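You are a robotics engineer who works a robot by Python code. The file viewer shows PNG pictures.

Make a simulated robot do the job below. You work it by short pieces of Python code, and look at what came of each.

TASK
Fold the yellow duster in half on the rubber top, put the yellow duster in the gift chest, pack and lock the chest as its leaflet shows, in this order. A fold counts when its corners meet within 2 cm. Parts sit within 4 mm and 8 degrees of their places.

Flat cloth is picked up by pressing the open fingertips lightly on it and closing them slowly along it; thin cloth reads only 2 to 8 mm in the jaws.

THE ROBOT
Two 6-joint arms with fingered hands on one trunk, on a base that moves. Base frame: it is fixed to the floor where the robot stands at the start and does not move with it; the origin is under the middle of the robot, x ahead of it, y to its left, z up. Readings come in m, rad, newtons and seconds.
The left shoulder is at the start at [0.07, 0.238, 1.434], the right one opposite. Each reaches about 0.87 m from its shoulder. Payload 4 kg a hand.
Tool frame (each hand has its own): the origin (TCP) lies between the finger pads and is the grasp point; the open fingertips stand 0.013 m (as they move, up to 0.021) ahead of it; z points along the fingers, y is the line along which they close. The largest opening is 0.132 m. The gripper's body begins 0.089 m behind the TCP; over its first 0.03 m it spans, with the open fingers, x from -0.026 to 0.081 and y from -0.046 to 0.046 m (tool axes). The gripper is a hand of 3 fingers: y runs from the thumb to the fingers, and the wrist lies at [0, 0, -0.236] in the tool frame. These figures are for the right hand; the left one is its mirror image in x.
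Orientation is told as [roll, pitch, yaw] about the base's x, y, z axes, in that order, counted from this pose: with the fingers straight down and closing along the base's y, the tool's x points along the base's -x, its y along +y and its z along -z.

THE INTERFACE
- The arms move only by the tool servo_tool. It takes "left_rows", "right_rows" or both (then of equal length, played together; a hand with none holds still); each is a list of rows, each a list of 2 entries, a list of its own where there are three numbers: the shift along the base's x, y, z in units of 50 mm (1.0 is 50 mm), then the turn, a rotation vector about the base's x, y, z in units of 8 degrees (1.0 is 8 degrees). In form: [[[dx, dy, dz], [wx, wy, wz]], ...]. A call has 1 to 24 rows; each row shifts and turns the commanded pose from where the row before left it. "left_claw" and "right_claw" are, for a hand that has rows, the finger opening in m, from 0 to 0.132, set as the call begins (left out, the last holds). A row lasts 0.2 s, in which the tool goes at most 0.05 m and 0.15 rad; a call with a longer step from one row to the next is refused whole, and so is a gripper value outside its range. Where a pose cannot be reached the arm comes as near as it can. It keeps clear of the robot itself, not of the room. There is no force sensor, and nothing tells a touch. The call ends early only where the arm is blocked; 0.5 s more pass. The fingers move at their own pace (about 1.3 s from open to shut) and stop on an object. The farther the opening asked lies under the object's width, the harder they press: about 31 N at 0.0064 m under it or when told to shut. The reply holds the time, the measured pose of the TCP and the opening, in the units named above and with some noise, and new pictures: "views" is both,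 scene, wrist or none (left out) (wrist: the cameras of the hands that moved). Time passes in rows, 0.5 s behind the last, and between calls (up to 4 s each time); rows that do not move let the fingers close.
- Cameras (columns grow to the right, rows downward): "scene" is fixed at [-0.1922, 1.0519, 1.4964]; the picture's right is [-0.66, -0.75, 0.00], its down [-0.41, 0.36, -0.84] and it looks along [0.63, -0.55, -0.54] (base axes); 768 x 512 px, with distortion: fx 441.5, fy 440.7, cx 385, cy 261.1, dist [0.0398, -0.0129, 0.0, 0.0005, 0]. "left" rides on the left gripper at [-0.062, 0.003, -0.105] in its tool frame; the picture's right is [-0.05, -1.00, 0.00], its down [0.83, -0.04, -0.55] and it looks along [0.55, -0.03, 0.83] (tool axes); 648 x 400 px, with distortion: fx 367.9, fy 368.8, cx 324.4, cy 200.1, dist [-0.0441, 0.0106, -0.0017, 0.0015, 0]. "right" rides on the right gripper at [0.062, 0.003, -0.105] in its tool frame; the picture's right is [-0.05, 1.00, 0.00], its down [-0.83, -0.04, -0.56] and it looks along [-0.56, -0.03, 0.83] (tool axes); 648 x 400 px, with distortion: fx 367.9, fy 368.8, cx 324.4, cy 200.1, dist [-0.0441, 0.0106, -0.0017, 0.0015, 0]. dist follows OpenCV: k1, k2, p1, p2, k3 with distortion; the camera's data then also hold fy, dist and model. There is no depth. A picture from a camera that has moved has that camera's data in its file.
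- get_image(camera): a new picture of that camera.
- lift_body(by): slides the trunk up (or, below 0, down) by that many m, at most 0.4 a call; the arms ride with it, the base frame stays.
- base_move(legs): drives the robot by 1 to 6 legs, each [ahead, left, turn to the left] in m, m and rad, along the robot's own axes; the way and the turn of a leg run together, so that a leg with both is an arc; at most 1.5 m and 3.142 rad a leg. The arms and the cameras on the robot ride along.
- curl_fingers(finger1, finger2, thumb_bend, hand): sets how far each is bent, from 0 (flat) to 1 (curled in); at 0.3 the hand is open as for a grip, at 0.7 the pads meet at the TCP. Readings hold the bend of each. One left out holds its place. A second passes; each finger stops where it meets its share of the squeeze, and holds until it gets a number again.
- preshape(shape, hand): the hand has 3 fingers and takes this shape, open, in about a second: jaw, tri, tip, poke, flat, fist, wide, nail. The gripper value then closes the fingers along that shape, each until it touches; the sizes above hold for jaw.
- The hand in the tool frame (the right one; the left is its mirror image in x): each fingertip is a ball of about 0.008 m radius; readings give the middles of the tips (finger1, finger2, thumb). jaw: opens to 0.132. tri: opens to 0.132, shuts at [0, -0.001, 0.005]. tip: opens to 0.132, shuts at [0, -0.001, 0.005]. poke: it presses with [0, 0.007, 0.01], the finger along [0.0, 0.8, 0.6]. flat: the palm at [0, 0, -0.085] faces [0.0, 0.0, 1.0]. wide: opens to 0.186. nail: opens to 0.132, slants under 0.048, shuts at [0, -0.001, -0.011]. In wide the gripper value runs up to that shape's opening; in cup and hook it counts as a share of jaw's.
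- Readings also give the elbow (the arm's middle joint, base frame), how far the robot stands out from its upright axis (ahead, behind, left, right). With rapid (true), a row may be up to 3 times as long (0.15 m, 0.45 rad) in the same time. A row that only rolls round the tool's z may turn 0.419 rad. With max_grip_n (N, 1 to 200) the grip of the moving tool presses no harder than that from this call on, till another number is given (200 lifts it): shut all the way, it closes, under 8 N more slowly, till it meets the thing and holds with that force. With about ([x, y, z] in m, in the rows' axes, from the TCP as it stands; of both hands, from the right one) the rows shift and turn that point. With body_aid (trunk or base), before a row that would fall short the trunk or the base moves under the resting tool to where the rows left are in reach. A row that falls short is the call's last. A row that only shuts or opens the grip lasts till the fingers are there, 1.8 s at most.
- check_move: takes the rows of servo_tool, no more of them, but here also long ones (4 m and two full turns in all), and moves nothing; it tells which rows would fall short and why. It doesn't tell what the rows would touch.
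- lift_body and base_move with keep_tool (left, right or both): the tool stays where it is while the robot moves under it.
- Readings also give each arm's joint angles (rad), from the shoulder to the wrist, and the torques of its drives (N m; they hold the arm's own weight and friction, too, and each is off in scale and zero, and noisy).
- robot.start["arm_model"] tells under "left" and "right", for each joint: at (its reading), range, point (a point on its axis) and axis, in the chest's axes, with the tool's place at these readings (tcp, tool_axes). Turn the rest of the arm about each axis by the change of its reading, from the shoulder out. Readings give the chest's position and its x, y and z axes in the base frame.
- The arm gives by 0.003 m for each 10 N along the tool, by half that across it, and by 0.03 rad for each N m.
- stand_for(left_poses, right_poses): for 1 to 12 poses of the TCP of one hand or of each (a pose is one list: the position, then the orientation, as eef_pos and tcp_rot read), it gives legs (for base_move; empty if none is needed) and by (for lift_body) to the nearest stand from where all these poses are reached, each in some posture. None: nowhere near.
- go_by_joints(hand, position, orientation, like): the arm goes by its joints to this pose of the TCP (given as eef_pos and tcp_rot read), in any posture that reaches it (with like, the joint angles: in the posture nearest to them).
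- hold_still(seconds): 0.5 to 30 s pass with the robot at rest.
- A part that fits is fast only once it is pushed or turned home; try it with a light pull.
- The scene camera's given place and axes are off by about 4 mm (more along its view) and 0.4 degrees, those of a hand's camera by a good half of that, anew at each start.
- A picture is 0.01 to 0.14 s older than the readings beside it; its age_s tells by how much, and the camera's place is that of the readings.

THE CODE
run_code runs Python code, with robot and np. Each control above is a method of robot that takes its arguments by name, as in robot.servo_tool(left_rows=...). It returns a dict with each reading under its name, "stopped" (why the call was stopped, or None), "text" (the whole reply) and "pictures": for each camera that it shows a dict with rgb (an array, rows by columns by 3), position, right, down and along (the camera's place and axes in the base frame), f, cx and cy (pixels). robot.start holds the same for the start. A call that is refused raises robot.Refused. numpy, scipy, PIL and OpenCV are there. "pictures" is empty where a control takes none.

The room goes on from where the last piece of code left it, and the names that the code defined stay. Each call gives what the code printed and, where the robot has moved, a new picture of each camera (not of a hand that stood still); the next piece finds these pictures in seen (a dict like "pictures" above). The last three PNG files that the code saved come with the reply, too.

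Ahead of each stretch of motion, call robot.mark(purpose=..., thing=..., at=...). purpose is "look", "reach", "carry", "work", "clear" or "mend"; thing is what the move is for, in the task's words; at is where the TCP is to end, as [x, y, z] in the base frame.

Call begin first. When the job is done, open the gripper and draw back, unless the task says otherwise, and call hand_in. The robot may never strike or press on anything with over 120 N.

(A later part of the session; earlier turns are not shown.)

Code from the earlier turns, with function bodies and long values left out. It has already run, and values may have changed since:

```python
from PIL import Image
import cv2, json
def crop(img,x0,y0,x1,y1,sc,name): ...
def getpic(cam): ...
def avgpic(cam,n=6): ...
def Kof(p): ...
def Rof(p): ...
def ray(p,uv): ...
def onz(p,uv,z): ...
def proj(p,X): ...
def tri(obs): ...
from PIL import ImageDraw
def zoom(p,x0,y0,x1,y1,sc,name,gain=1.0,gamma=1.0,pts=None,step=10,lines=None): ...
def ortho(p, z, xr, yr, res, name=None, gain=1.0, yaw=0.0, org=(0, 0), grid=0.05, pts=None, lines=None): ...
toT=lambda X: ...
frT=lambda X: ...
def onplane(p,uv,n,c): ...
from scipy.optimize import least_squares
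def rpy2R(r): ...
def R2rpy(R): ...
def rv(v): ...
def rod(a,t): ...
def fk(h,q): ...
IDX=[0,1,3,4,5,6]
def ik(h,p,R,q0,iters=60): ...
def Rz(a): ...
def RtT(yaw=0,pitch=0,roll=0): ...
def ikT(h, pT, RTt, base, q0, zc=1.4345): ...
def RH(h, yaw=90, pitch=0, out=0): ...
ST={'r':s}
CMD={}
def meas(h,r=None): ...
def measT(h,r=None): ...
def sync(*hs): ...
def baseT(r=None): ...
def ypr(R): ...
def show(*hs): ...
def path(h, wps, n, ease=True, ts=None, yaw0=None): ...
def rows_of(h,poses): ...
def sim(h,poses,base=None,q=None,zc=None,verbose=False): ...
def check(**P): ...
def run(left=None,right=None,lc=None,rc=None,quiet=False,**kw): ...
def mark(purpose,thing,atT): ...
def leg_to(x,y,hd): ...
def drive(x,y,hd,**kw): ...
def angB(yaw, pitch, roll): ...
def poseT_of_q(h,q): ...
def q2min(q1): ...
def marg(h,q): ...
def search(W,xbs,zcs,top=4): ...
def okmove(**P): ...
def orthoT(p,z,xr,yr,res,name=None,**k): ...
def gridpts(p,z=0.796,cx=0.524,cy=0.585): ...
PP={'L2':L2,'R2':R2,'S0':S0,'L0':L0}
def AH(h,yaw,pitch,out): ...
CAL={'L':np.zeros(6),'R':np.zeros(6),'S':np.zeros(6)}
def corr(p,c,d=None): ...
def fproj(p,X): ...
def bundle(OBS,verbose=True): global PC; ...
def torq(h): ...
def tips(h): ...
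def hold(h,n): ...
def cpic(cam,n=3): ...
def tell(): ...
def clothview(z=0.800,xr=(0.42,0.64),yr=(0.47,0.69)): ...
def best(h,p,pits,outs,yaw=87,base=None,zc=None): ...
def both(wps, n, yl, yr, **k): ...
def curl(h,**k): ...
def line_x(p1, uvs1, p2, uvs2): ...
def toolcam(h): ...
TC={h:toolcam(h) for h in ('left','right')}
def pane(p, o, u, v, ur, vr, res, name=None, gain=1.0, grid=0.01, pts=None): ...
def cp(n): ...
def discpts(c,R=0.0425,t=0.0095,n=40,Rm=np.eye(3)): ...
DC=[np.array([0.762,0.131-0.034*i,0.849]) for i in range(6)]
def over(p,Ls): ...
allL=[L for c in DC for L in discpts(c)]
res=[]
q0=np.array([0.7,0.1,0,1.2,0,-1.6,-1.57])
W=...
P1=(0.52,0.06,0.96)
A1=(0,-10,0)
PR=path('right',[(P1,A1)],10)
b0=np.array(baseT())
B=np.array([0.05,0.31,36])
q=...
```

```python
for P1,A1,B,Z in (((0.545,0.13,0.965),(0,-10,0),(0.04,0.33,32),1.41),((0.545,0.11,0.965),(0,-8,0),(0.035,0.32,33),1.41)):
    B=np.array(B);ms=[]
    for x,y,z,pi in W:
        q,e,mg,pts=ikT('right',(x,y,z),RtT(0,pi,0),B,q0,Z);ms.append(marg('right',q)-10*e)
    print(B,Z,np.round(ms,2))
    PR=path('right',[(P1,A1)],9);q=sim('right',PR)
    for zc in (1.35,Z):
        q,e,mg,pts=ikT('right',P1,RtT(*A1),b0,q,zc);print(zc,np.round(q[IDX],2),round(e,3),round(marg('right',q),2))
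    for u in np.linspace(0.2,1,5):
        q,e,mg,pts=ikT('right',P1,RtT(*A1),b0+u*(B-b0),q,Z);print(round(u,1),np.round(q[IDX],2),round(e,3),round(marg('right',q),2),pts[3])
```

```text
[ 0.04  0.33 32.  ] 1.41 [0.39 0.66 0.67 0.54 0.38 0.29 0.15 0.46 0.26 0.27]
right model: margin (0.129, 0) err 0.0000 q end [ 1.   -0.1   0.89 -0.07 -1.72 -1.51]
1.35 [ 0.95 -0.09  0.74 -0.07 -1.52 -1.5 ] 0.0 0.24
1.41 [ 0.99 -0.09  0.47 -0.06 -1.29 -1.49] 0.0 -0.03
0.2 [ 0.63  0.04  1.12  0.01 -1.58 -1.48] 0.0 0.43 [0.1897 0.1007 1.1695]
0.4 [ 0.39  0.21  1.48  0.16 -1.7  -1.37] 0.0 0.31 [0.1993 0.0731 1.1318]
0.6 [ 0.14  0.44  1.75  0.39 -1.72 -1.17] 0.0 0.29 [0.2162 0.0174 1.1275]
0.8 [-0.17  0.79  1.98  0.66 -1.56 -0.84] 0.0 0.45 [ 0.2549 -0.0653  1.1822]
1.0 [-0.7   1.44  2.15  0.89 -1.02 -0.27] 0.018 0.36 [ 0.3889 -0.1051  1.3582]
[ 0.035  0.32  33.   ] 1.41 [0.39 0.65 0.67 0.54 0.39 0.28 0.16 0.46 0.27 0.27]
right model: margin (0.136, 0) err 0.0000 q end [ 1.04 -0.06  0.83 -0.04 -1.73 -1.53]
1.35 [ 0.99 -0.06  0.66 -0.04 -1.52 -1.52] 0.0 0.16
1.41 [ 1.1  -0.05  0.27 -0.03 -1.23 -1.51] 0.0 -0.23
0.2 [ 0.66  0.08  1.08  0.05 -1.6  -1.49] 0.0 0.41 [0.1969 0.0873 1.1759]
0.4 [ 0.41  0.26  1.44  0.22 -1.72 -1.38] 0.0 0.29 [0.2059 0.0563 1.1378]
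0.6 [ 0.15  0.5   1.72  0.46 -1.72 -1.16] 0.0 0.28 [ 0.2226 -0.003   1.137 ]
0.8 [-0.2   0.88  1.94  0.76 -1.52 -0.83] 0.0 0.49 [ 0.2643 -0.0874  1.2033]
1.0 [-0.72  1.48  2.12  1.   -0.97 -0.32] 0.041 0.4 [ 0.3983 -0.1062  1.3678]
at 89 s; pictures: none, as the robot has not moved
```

```python
P1,A1,B,Z=(0.545,0.13,0.965),(0,-10,0),np.array((0.005,0.30,32)),1.38
ms=[]
for x,y,z,pi in W:
    q,e,mg,pts=ikT('right',(x,y,z),RtT(0,pi,0),B,q0,Z);ms.append(marg('right',q)-10*e);print((x,y,z),np.round(q[IDX],2),round(ms[-1],2))
PR=path('right',[(P1,A1)],9);q=sim('right',PR);m2=[]
for zc in (1.33,Z):
    q,e,mg,pts=ikT('right',P1,RtT(*A1),b0,q,zc);m2.append(marg('right',q)-10*e)
for u in np.linspace(0.2,1,5):
    q,e,mg,pts=ikT('right',P1,RtT(*A1),b0+u*(B-b0),q,Z);m2.append(marg('right',q)-10*e);print(round(u,1),np.round(q[IDX],2))
print(np.round(m2,2))
if min(ms)>0.08 and min(m2)>0.03 and okmove(right=PR):
    mark('reach','disc 1',(0.748,0.131,0.886))
    run(right=PR,rc=0.020)
    PP['R8']=avgpic('right',5)
    r=robot.lift_body(by=0.11,keep_tool='right');ST['r']=r;sync();show()
    drive(*B,keep_tool='right')
```

```text
(0.747, -0.04, 0.885) [ 0.32  0.87  0.83  0.82 -1.22 -1.56] 0.33
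(0.747, 0.135, 0.885) [ 0.42  0.58  1.06  0.47 -1.39 -1.28] 0.56
(0.745, -0.04, 0.95) [ 0.16  1.03  1.11  0.98 -1.28 -1.4 ] 0.61
(0.74, 0.135, 0.99) [ 0.34  0.73  1.43  0.59 -1.59 -1.12] 0.41
(0.6, 0.16, 1.0) [-0.13  0.97  2.06  0.74 -1.56 -0.63] 0.44
(0.6, 0.226, 0.99) [ 0.11  0.53  1.96  0.44 -1.86 -0.86] 0.15
(0.6, 0.396, 0.99) [ 0.4  -0.09  1.66 -0.21 -1.88 -1.07] 0.12
(0.601, 0.226, 0.89) [ 0.08  0.41  1.69  0.34 -1.65 -0.97] 0.36
(0.601, 0.396, 0.89) [ 0.37 -0.05  1.4  -0.12 -1.65 -1.01] 0.27
(0.601, 0.396, 0.92) [ 0.42 -0.03  1.42 -0.08 -1.77 -1.02] 0.24
right model: margin (0.129, 0) err 0.0000 q end [ 1.   -0.1   0.89 -0.07 -1.72 -1.51]
0.2 [ 0.67  0.03  1.15  0.   -1.65 -1.47]
0.4 [ 0.46  0.18  1.47  0.14 -1.77 -1.38]
0.6 [ 0.25  0.39  1.72  0.34 -1.81 -1.19]
0.8 [-0.    0.68  1.94  0.61 -1.72 -0.91]
1.0 [-0.42  1.24  2.12  0.92 -1.29 -0.45]
[0.29 0.13 0.36 0.24 0.2  0.29 0.4 ]
t 91.7 stopped None base [-0.1591  0.3116  0.0428] zc 1.2697
right T [0.5452 0.1306 0.9642] err [ 0.2  0.6 -0.8] ypr [ -0.  -10.    0.1] gap 0.021 q [ 1.009 -0.099  0.89  -0.065 -1.723 -1.506]
t 94.0 stopped None base [-0.1591  0.3116  0.0428] zc 1.3793
left T [0.291  0.6512 1.0298] err [0. 0. 0.] ypr [155.1 -28.1  -5.2] gap 0.0211 q [-0.218  0.984  2.257  0.785 -1.283 -1.45 ]
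right T [0.5465 0.1296 0.9643] err [0. 0. 0.] ypr [  0.1 -10.1   0.2] gap 0.021 q [ 0.958 -0.093  0.635 -0.063 -1.419 -1.499]
t 98.9 stopped None base [-0.0005  0.2994 32.1285] zc 1.3788
left T [0.2077 0.8253 1.03  ] err [0. 0. 0.] ypr [-176.7  -26.8   10. ] gap 0.0211 q [-0.213  0.979  2.253  0.785 -1.288 -1.456]
right T [0.5456 0.1293 0.9648] err [0. 0. 0.] ypr [  0.2 -10.3   0.3] gap 0.021 q [-0.426  1.255  2.117  0.925 -1.279 -0.449]
at 99 s; pictures: scene, right, left
```

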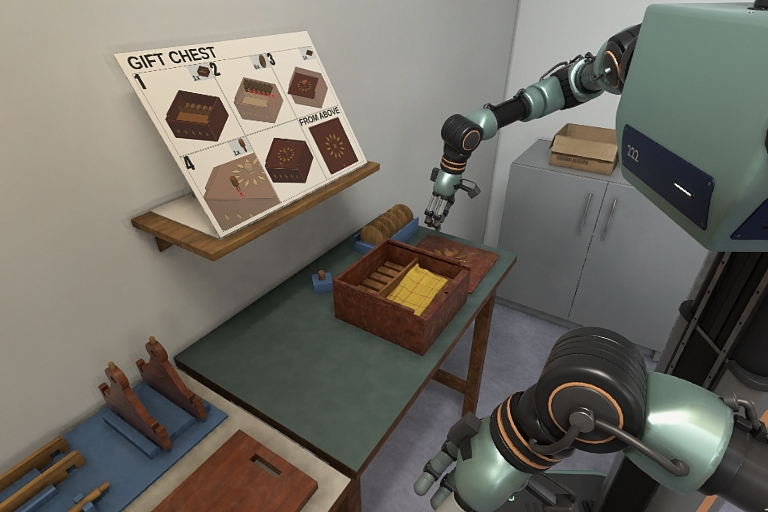

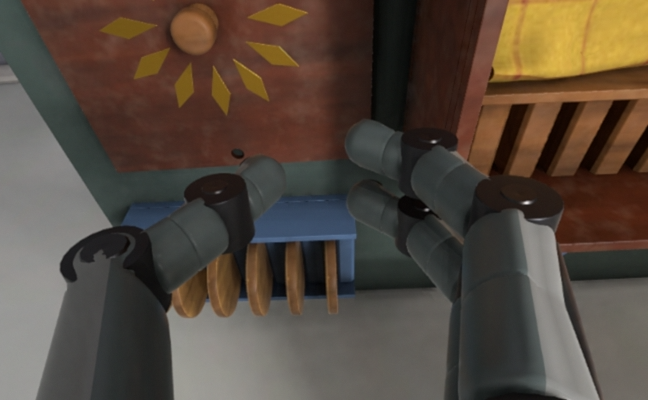

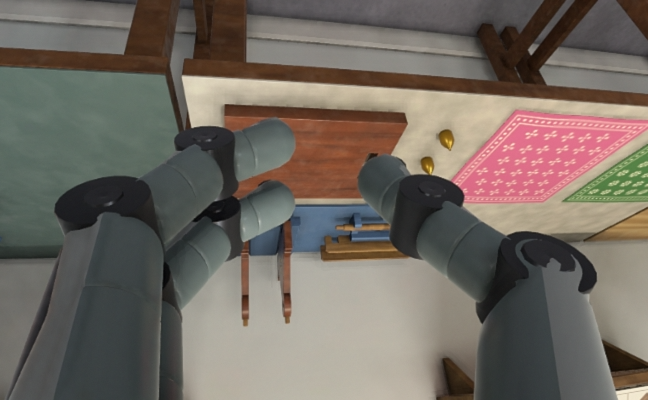

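```python
PP['R9']=avgpic('right',5)
DC=[np.array([0.7523,0.131-0.034*i,0.849]) for i in range(6)]
allL=[L for c in DC for L in discpts(c)]
zoom(cp('R9'),110,185,370,330,5.5,'b.png',gain=1.6,step=20,lines=over(cp('R9'),allL))
PR=path('right',[((0.68,0.131,0.955),(0,-10,0)),((0.743,0.131,0.918),(0,-8,0))],8)
sim('right',PR)
if okmove(right=PR):
    mark('reach','disc 1',(0.748,0.131,0.886))
    run(right=PR)
    PP['R10']=avgpic('right',5)
    zoom(cp('R10'),60,0,460,260,3.6,'a.png',gain=1.6,step=20,lines=over(cp('R10'),allL))
```

```text
right model: margin (0.423, 4) err 0.0000 q end [ 0.45  0.62  1.1   0.51 -1.5  -1.27]
t 101.6 stopped None base [-0.0006  0.2994 32.1285] zc 1.3789
right T [0.7411 0.1333 0.9168] err [-1.9  2.3 -1.2] ypr [-0.1 -8.1 -0.2] gap 0.021 q [ 0.433  0.616  1.14   0.508 -1.508 -1.257]
at 102 s; pictures: scene, right, b.png, a.png
```

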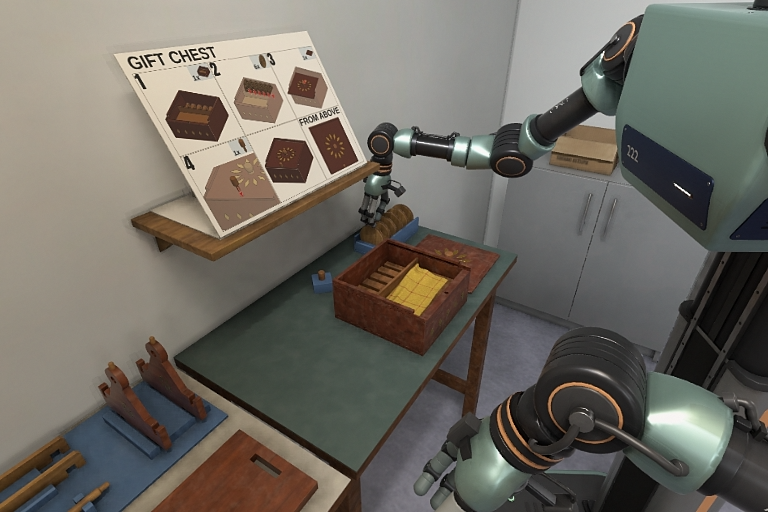

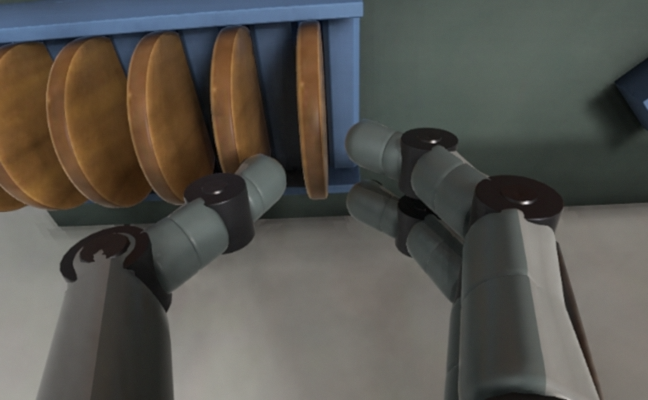

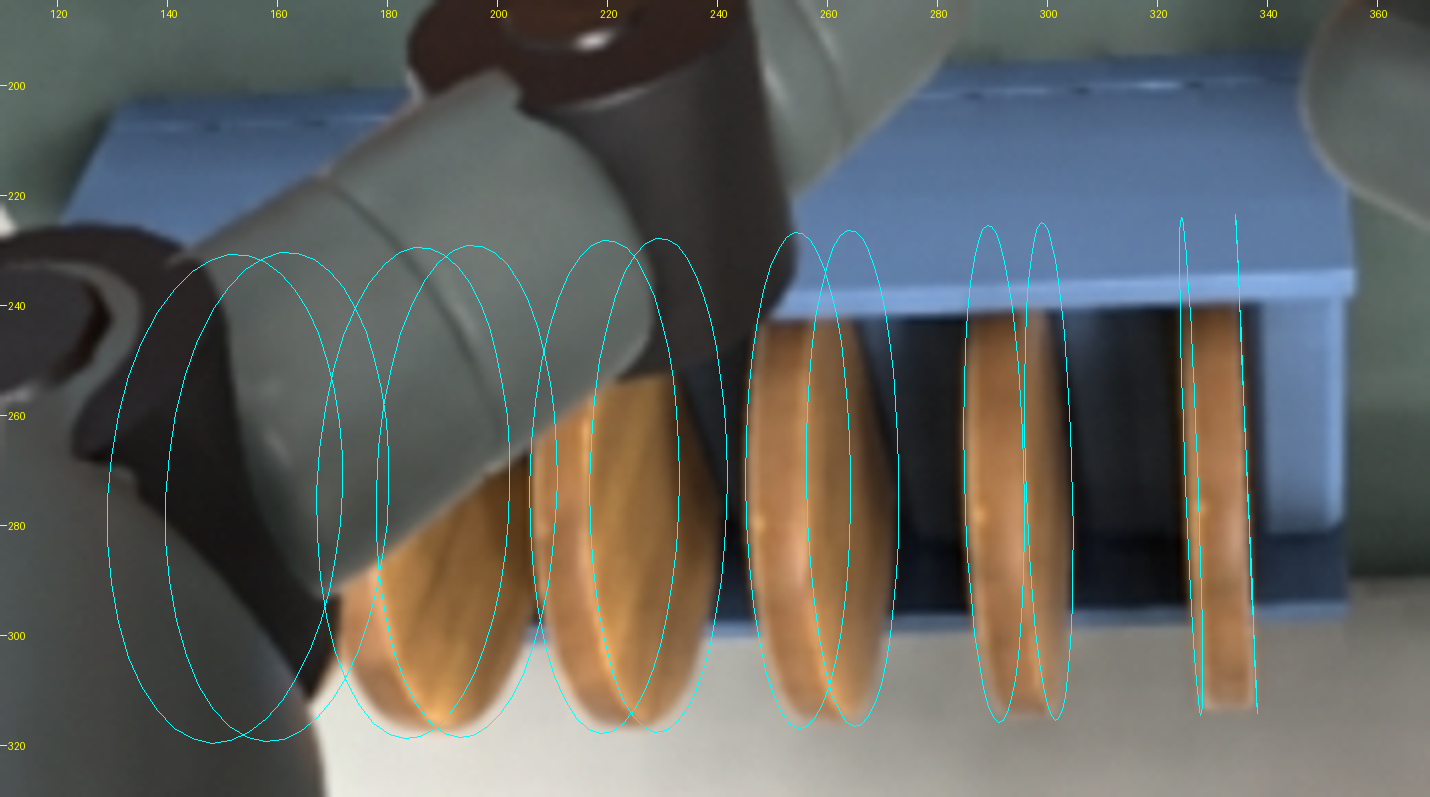

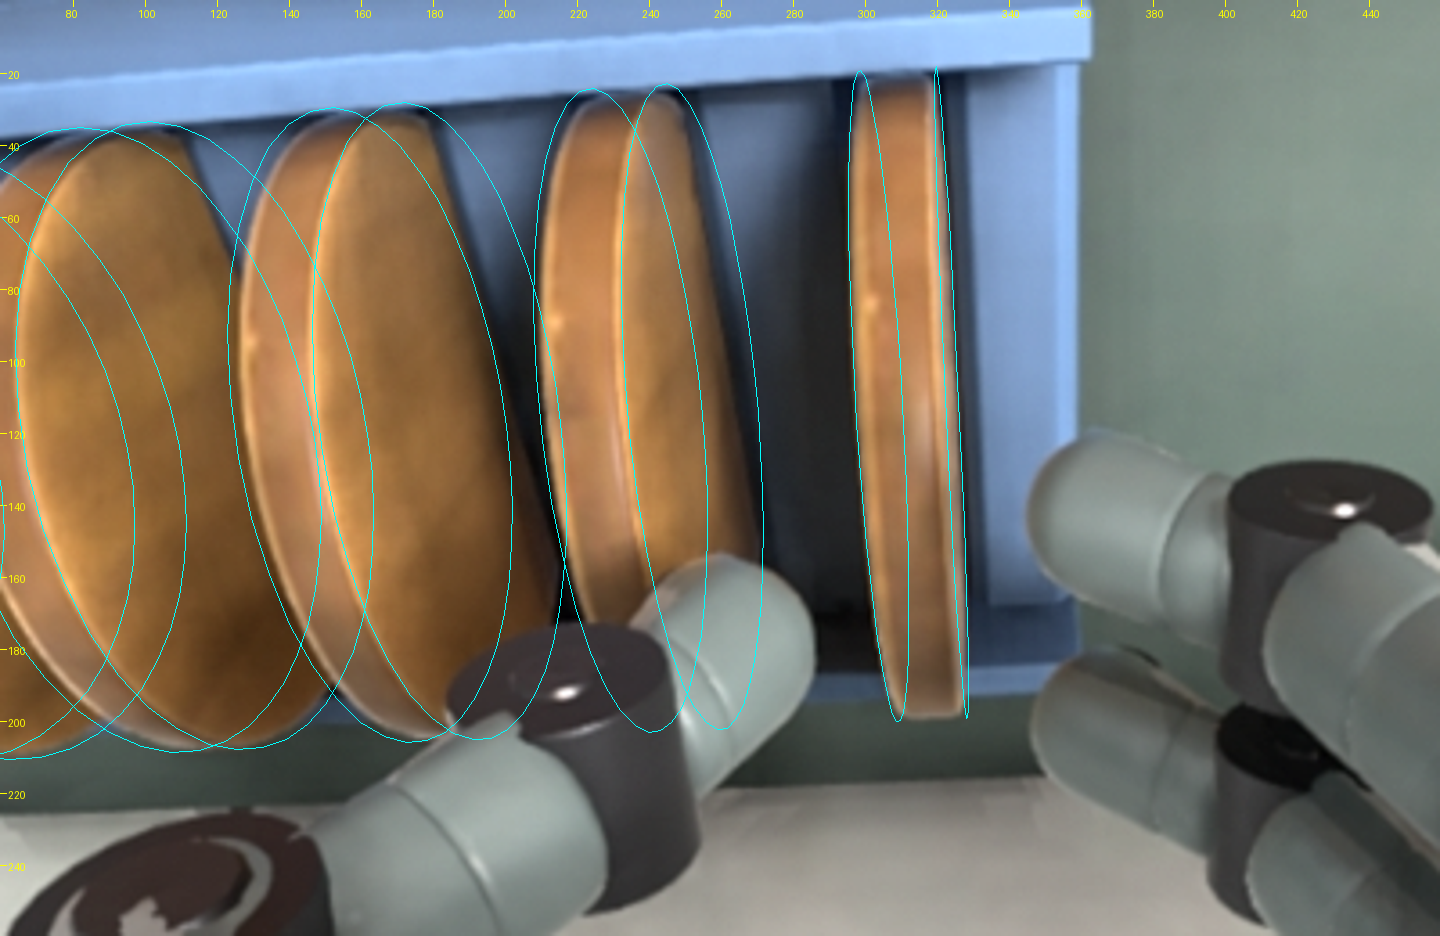

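```python
RD,TD=0.042,0.009
def err(h): return measT(h)[0]-CMD[h][0]
def gripT(c,pitch,d): 
    return np.array(c)+(RD-d+0.0045)*np.array([np.sin(np.radians(pitch)),0,np.cos(np.radians(pitch))])
g=gripT(DC[0],-8,0.0075);e=err('right')*0.7
PR=path('right',[(g-e,(0,-8,0))],5)
run(right=PR,rc=0.015);print('off target',(measT('right')[0]-g)*1000)
a=cpic('right',3);zoom(a,200,0,460,260,3.6,'a.png',gain=1.6,step=20,lines=over(a,discpts(DC[0],RD,TD)))
```

```text
t 103.0 stopped None base [-0.0006  0.2994 32.1285] zc 1.3789
right T [0.7458 0.1309 0.8882] err [-2.4  1.5 -0.3] ypr [-0.1 -8.1 -0.2] gap 0.0134 q [ 0.463  0.583  1.019  0.475 -1.424 -1.302]
off target [-1.0991 -0.0918  0.5795]
at 103 s; pictures: scene, right, a.png
```

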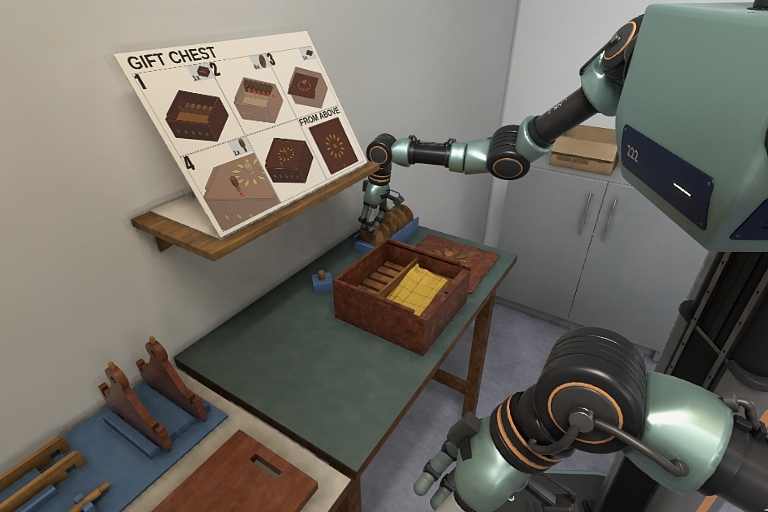

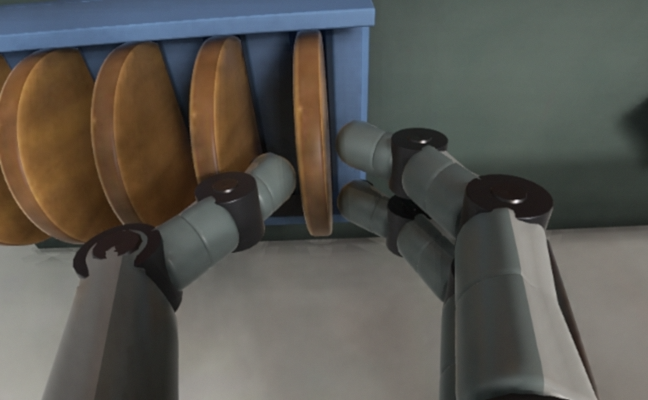

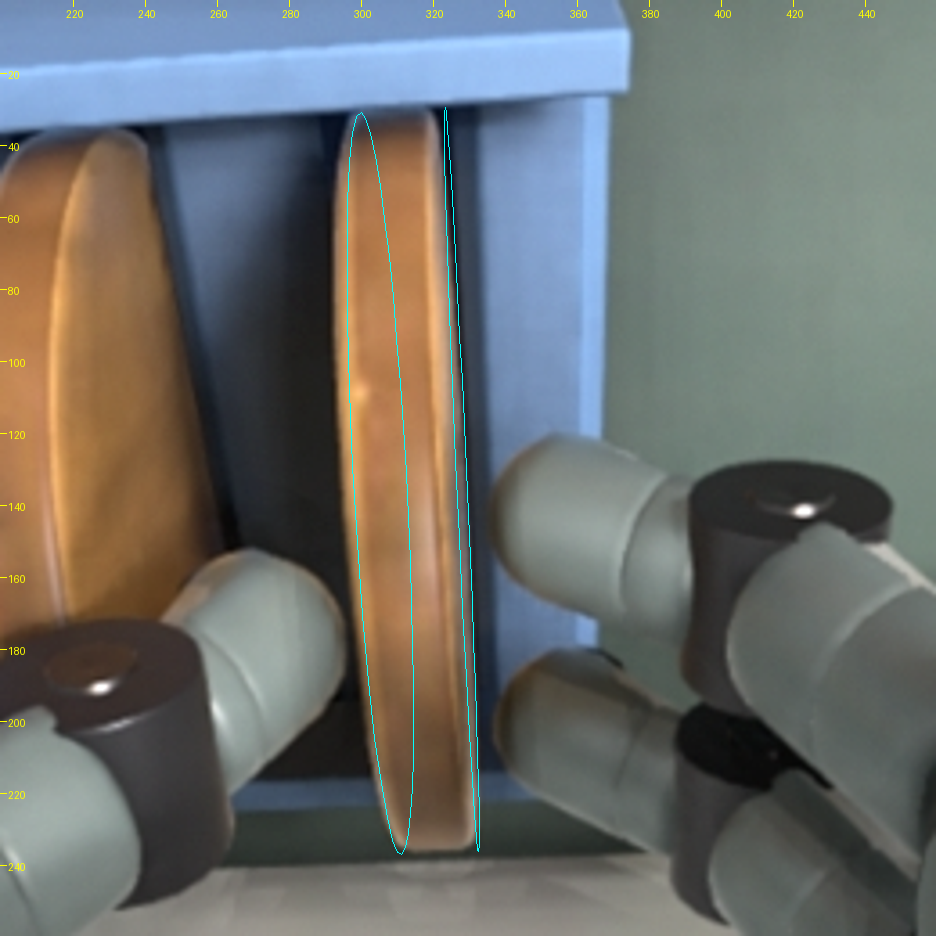

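```python
run(right=hold('right',1),rc=0.0,max_grip_n=12);print(ST['r']['right_bend'],ST['r']['right_fingertips'])
mark('carry','disc 1',(0.602,0.228,0.92))
p0=CMD['right'][0]
PR=path('right',[(p0+[0,0,0.06],(0,-8,0))],5)
run(right=PR);print(ST['r']['right_bend'],ST['r']['right_fingertips'])
```

```text
t 103.9 stopped None base [-0.0006  0.2994 32.1285] zc 1.3789
right T [0.7461 0.1308 0.8881] err [-2.1  1.4 -0.4] ypr [-0.1 -8.1 -0.2] gap 0.0053 q [ 0.463  0.583  1.019  0.475 -1.422 -1.302]
[0.69, 0.69, 0.68] [[0.012, 0.0103, 0.0045], [-0.0122, 0.0103, 0.005], [-0.0004, -0.0112, 0.0036]]
t 105.3 stopped None base [-0.0006  0.2994 32.1285] zc 1.3789
right T [0.7471 0.1306 0.9477] err [-1.   1.2 -0.8] ypr [-0.1 -7.8  0. ] gap 0.0053 q [ 0.463  0.649  1.176  0.538 -1.578 -1.251]
[0.69, 0.69, 0.68] [[0.012, 0.0103, 0.0045], [-0.0122, 0.0103, 0.005], [-0.0004, -0.0112, 0.0036]]
at 105 s; pictures: scene, right
```

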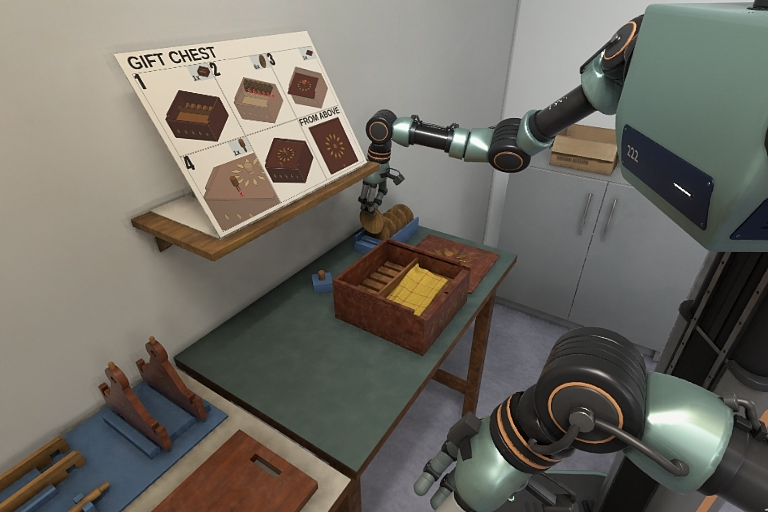

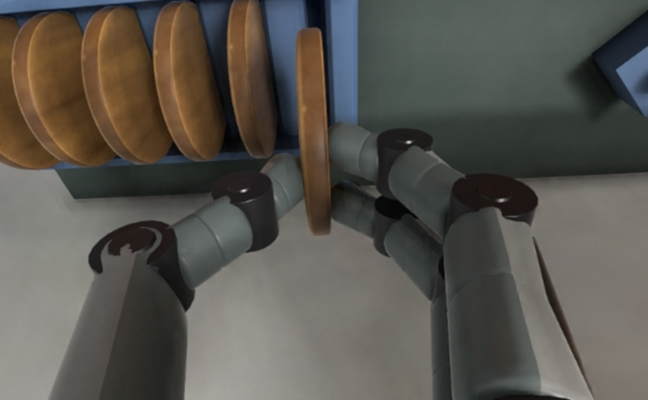

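```python
from scipy.ndimage import map_coordinates
def sil_disc(p,c,Rm,R=RD,t=TD):
    P=np.vstack(discpts(c,R,t,120,Rm));uv=fproj(p,P).astype(np.float32)
    return cv2.convexHull(uv)[:,0]
def sdist(h,pts): return np.array([cv2.pointPolygonTest(h,(float(u),float(v)),True) for u,v in pts])
def edges_disc(img,hull,win=7):
    f=img.astype(float);o=(f[...,0]-f[...,2])/(f.sum(2)+30);o=cv2.GaussianBlur(o,(0,0),0.7)
    v0,v1=hull[:,1].min(),hull[:,1].max();pts=[]
    def span(v):
        m=np.zeros(img.shape[:2],np.uint8);cv2.fillConvexPoly(m,np.round(hull).astype(np.int32),1);xs=np.nonzero(m[int(v)])[0];return xs.min(),xs.max()
    def cross(a,b):
        # a inside, b outside
        n=int(np.linalg.norm(np.subtract(b,a))*4);L=np.linspace(a,b,n);w=map_coordinates(o,[L[:,1],L[:,0]],order=1)
        hi=w[:6].mean();lo=w[-6:].mean()
        if hi<0.13 or lo>0.05: return None
        k=np.nonzero(w<(hi+max(lo,-0.03))/2)[0][0];return L[k]
    for v in np.arange(v0+14,v1-10,4):
        if v<1: continue
        a,b=span(v)
        for q in (cross((a+win,v),(a-win,v)),cross((b-win,v),(b+win,v))):
            if q is not None: pts.append(q)
    for vv,sg in ((v0,-1),(v1,1)):
        a,b=span(vv-sg*6)
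        for u in np.linspace(a+0.35*(b-a),a+0.65*(b-a),3):
            q=cross((u,vv-sg*win),(u,vv+sg*win))
            if q is not None: pts.append(q)
    return np.array(pts)
def fit_held(img,c0,name='a.png'):
    p=TC['right'];v=np.r_[c0,0,0,TD]
    RM=lambda v:rv([v[3],0,0])@rv([0,0,v[4]])
    for it in range(3):
        pts=edges_disc(img,sil_disc(p,v[:3],RM(v),t=v[5]))
        f=lambda w:np.r_[sdist(sil_disc(p,w[:3],RM(w),t=w[5]),pts),(w[:3]-c0)/[0.003,0.003,0.002]*0.4,w[3]/0.05*0.4,w[4]/0.02*0.4,(w[5]-TD)/0.001*0.4]
        sol=least_squares(f,v,loss='soft_l1',f_scale=0.5,diff_step=None,x_scale=[1e-3]*3+[1e-2]*2+[1e-3],jac=lambda w:np.array([(f(w+dv)-f(w-dv))/(2*dv.sum()) for dv in np.diag([1e-4]*3+[2e-3]*2+[1e-4])]).T);v=sol.x
    h=sil_disc(p,v[:3],RM(v),t=v[5])
    print('held: centre mm',np.round(v[:3]*1000,1),'tilt %.2f yaw %.2f t %.1f'%(np.degrees(v[3]),np.degrees(v[4]),v[5]*1000),'n',len(pts),'rms %.2f'%np.sqrt(np.mean(sdist(h,pts)**2)))
    if name: zoom(img,250,10,390,250,3.5,name,gain=1.6,step=20,pts=pts,lines=[np.vstack([h,h[:1]])])
    return v[:3],RM(v)
HC,HR=fit_held(avgpic('right',4)['rgb'],np.array([0.001,-0.0005,0.0395]))
```

```text
held: centre mm [ 0.7 -0.2 39.4] tilt -0.20 yaw -0.34 t 8.2 n 87 rms 0.48
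at 105 s; pictures: a.png
```

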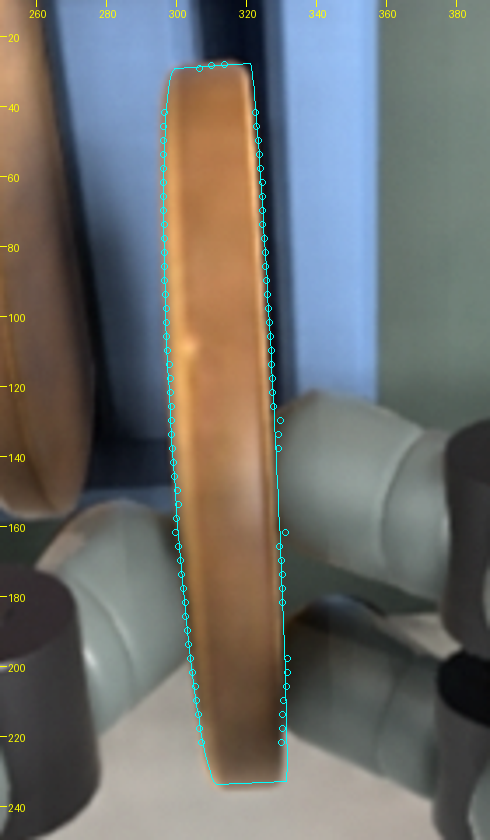

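```python
def tcp_for(c,ang,HC): return np.array(c)-RtT(*ang)@HC
def disc_now():
    p,R=measT('right');Rd=R@HR;n=Rd[:,1];c=p+R@HC
    print('disc centre',c,'lean %.2f yaw %.2f'%(np.degrees(np.arcsin(n[2])),np.degrees(np.arctan2(-n[0],n[1]))),'bottom',c-RD*np.array([0,-n[2],n[1]]));return c,Rd
SLOT=[0.226+0.034*i for i in range(6)]
hv=tcp_for((0.605,SLOT[0]+0.003,0.932),(0,-8,0),HC)
PR=path('right',[((0.68,0.135,0.985),(0,-11,0)),((0.615,0.175,1.004),(0,-13,0)),((0.599,0.224,1.0),(0,-12,0)),(hv,(0,-8,0))],11)
sim('right',PR)
print([np.round(p+R@HC-[0,0,RD],3) for p,R in PR])
if okmove(right=PR):
    run(right=PR);disc_now()
    PP['R11']=avgpic('right',6)
    pane(cp('R11'),(0,0,0.8455),(0,-1,0),(1,0,0),(-0.36,-0.18),(0.55,0.67),0.00013,'a.png',gain=2.2)
    pane(cp('R11'),(0,0,0.9115),(0,-1,0),(1,0,0),(-0.36,-0.18),(0.55,0.67),0.00013,'b.png',gain=2.2)
```

```text
right model: margin (0.129, 8) err 0.0000 q end [ 0.16  0.5   1.85  0.44 -1.86 -0.9 ]
[array([0.741, 0.129, 0.875]), array([0.72 , 0.131, 0.888]), array([0.699, 0.133, 0.899]), array([0.679, 0.137, 0.907]), array([0.656, 0.146, 0.915]), array([0.635, 0.161, 0.922]), array([0.621, 0.178, 0.923]), array([0.611, 0.205, 0.922]), array([0.606, 0.224, 0.919]), array([0.605, 0.228, 0.901]), array([0.605, 0.229, 0.89 ])]
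t 107.9 stopped None base [-0.0006  0.2994 32.1285] zc 1.3789
right T [0.5998 0.232  0.9705] err [-0.4  2.7 -0.6] ypr [-0.2 -7.9 -0.1] gap 0.0052 q [ 0.154  0.478  1.864  0.422 -1.874 -0.899]
disc centre [0.6045 0.2317 0.9314] lean 0.10 yaw 0.11 bottom [0.6045 0.2317 0.8894]
at 108 s; pictures: scene, right, a.png, b.png
```

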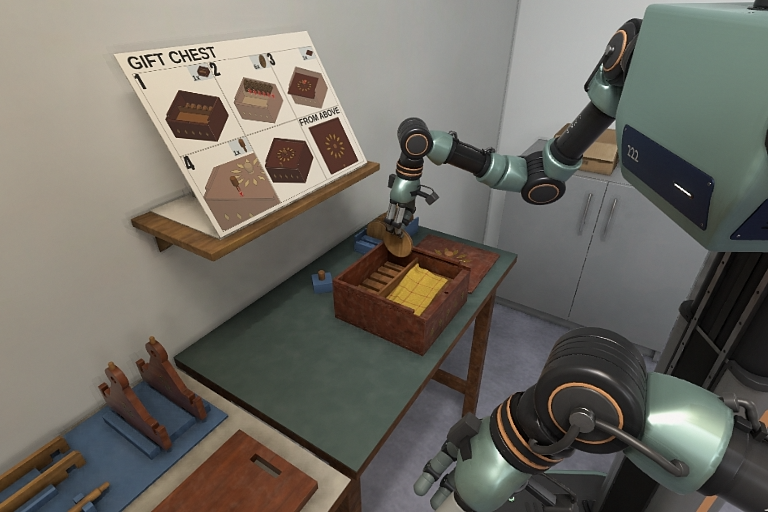

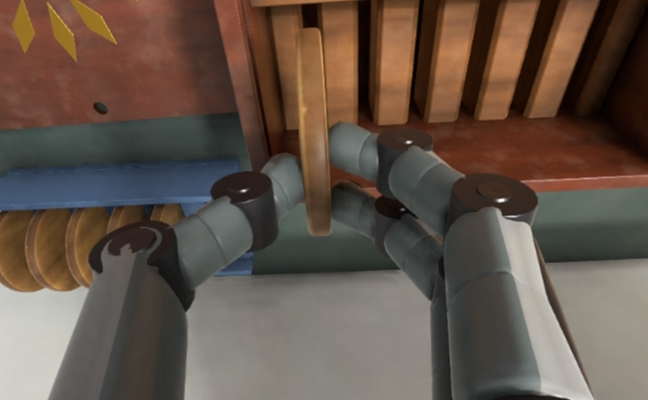

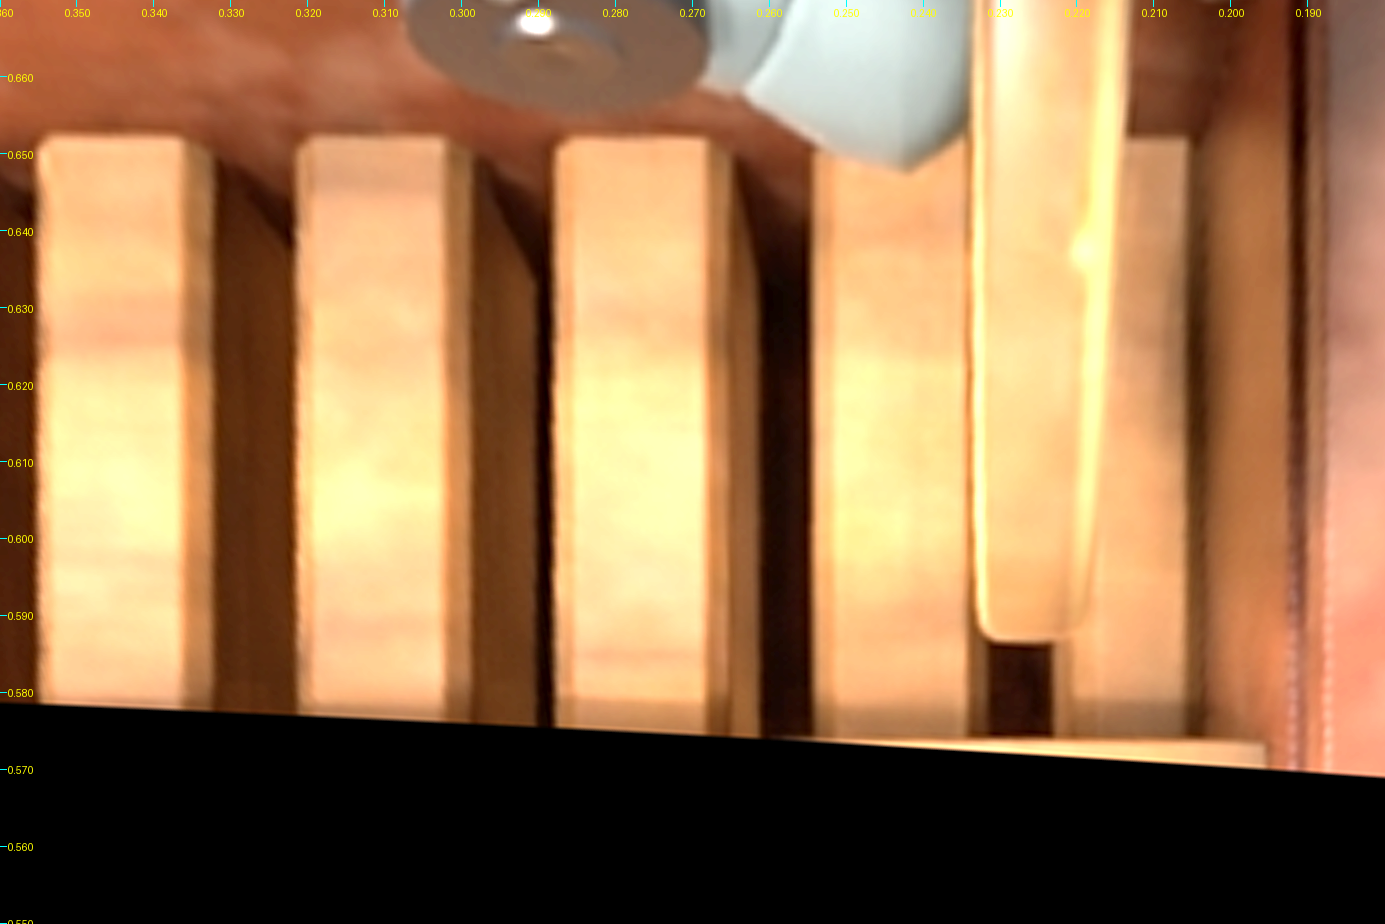

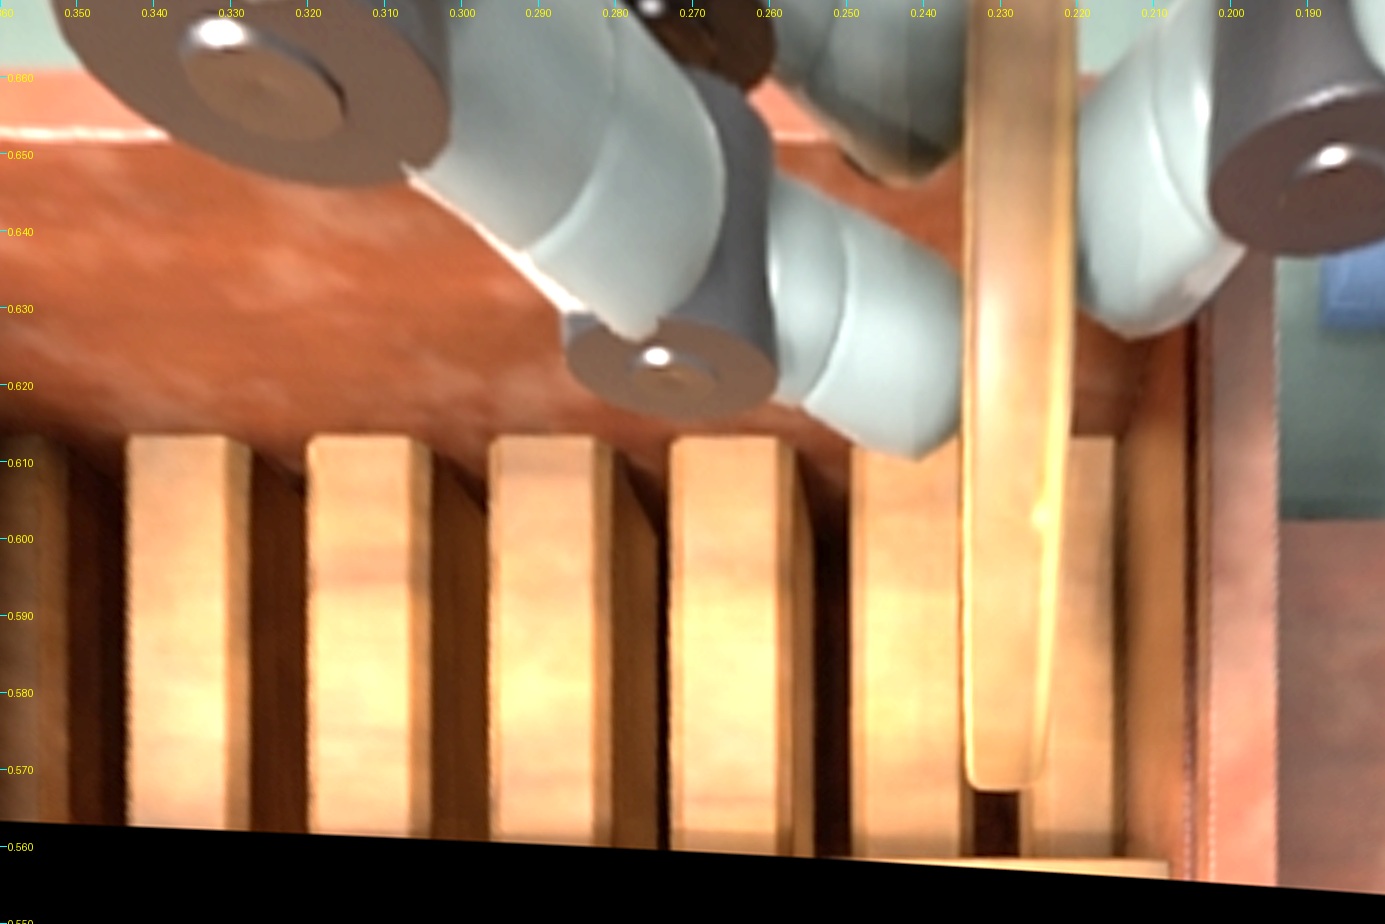

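```python
SLOT=[0.2272+0.0339*i for i in range(6)];XS=0.6078
def slotpose(i,zc,pitch,roll,HC,HR):
    # orientation that makes the held disc's plane lean by roll and lie along the slot
    R=RtT(0,pitch,roll)@HR.T;ang=tuple(ypr(R))
    c=np.array([XS,SLOT[i]-(zc-0.838)*np.tan(np.radians(roll)),zc]);return c-R@HC,ang
e=err('right')*0.8
p1,a1=slotpose(0,0.892,-6,-1.5,HC,HR)
run(right=path('right',[(p1-e,a1)],4));disc_now();print('off',(measT('right')[0]-p1)*1000)
off=measT('right')[0]-p1;e=err('right')
if abs(off[1])<0.002 and abs(off[0])<0.002:
    p2,a2=slotpose(0,0.8695,-6,-1.5,HC,HR)
    run(right=path('right',[(p2-e,a2)],4));disc_now();print('off',(measT('right')[0]-p2)*1000,torq('right'))
    print(tips('right'))
```

```text
t 109.0 stopped None base [-0.0006  0.2994 32.1285] zc 1.3789
right T [0.6044 0.231  0.9311] err [-0.4  3.1 -0.6] ypr [-0.5 -6.  -1.4] gap 0.0049 q [ 0.159  0.424  1.74   0.356 -1.812 -0.955]
disc centre [0.6078 0.2298 0.8919] lean -1.20 yaw -0.32 bottom [0.6078 0.2289 0.8499]
off [-0.0168  0.9508 -0.1174]
t 110.1 stopped None base [-0.0006  0.2994 32.1285] zc 1.3789
right T [0.6029 0.2293 0.9102] err [-1.9  3.   0.9] ypr [-0.5 -6.  -1.4] gap 0.0049 q [ 0.14   0.405  1.695  0.333 -1.751 -0.97 ]
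disc centre [0.6063 0.2281 0.871 ] lean -1.20 yaw -0.32 bottom [0.6063 0.2272 0.829 ]
off [-1.5294 -0.1069  1.4826] [ 8.17  5.86  6.06 -0.45  0.34 -0.27]
[[0.5915 0.2396 0.9042]
 [0.6156 0.2394 0.9063]
 [0.6035 0.218  0.9069]]
at 110 s; pictures: scene, right
```

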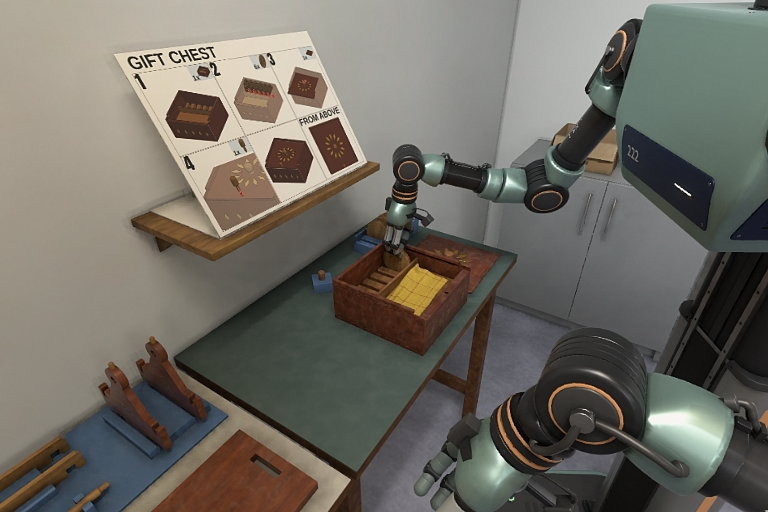

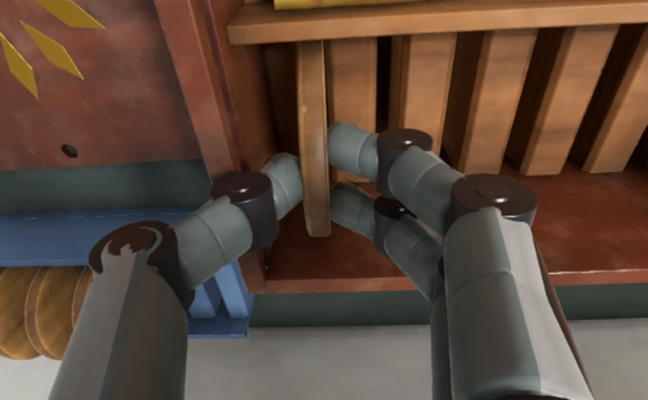

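```python
mark('clear','disc 1',(0.603,0.23,0.95))
curl('right',finger1=0.655,finger2=0.655);show('right');print(ST['r']['right_bend'],ST['r']['right_fingertips'])
a=cpic('right',4);zoom(a,200,0,460,260,3.6,'a.png',gain=1.6,step=20,lines=over(a,discpts((XS,SLOT[0],0.849),RD,0.008)))
```

```text
t 111.1 stopped None base [-0.0006  0.2994 32.1285] zc 1.3785
right T [0.6027 0.2292 0.9106] err [-2.   3.   1.3] ypr [-0.5 -6.1 -1.4] gap 0.0145 q [ 0.14   0.405  1.696  0.333 -1.752 -0.97 ]
[0.65, 0.65, 0.68] [[0.0118, 0.0166, 0.0054], [-0.0117, 0.0156, 0.0048], [0.0001, -0.011, 0.0027]]
at 111 s; pictures: scene, right, a.png
```

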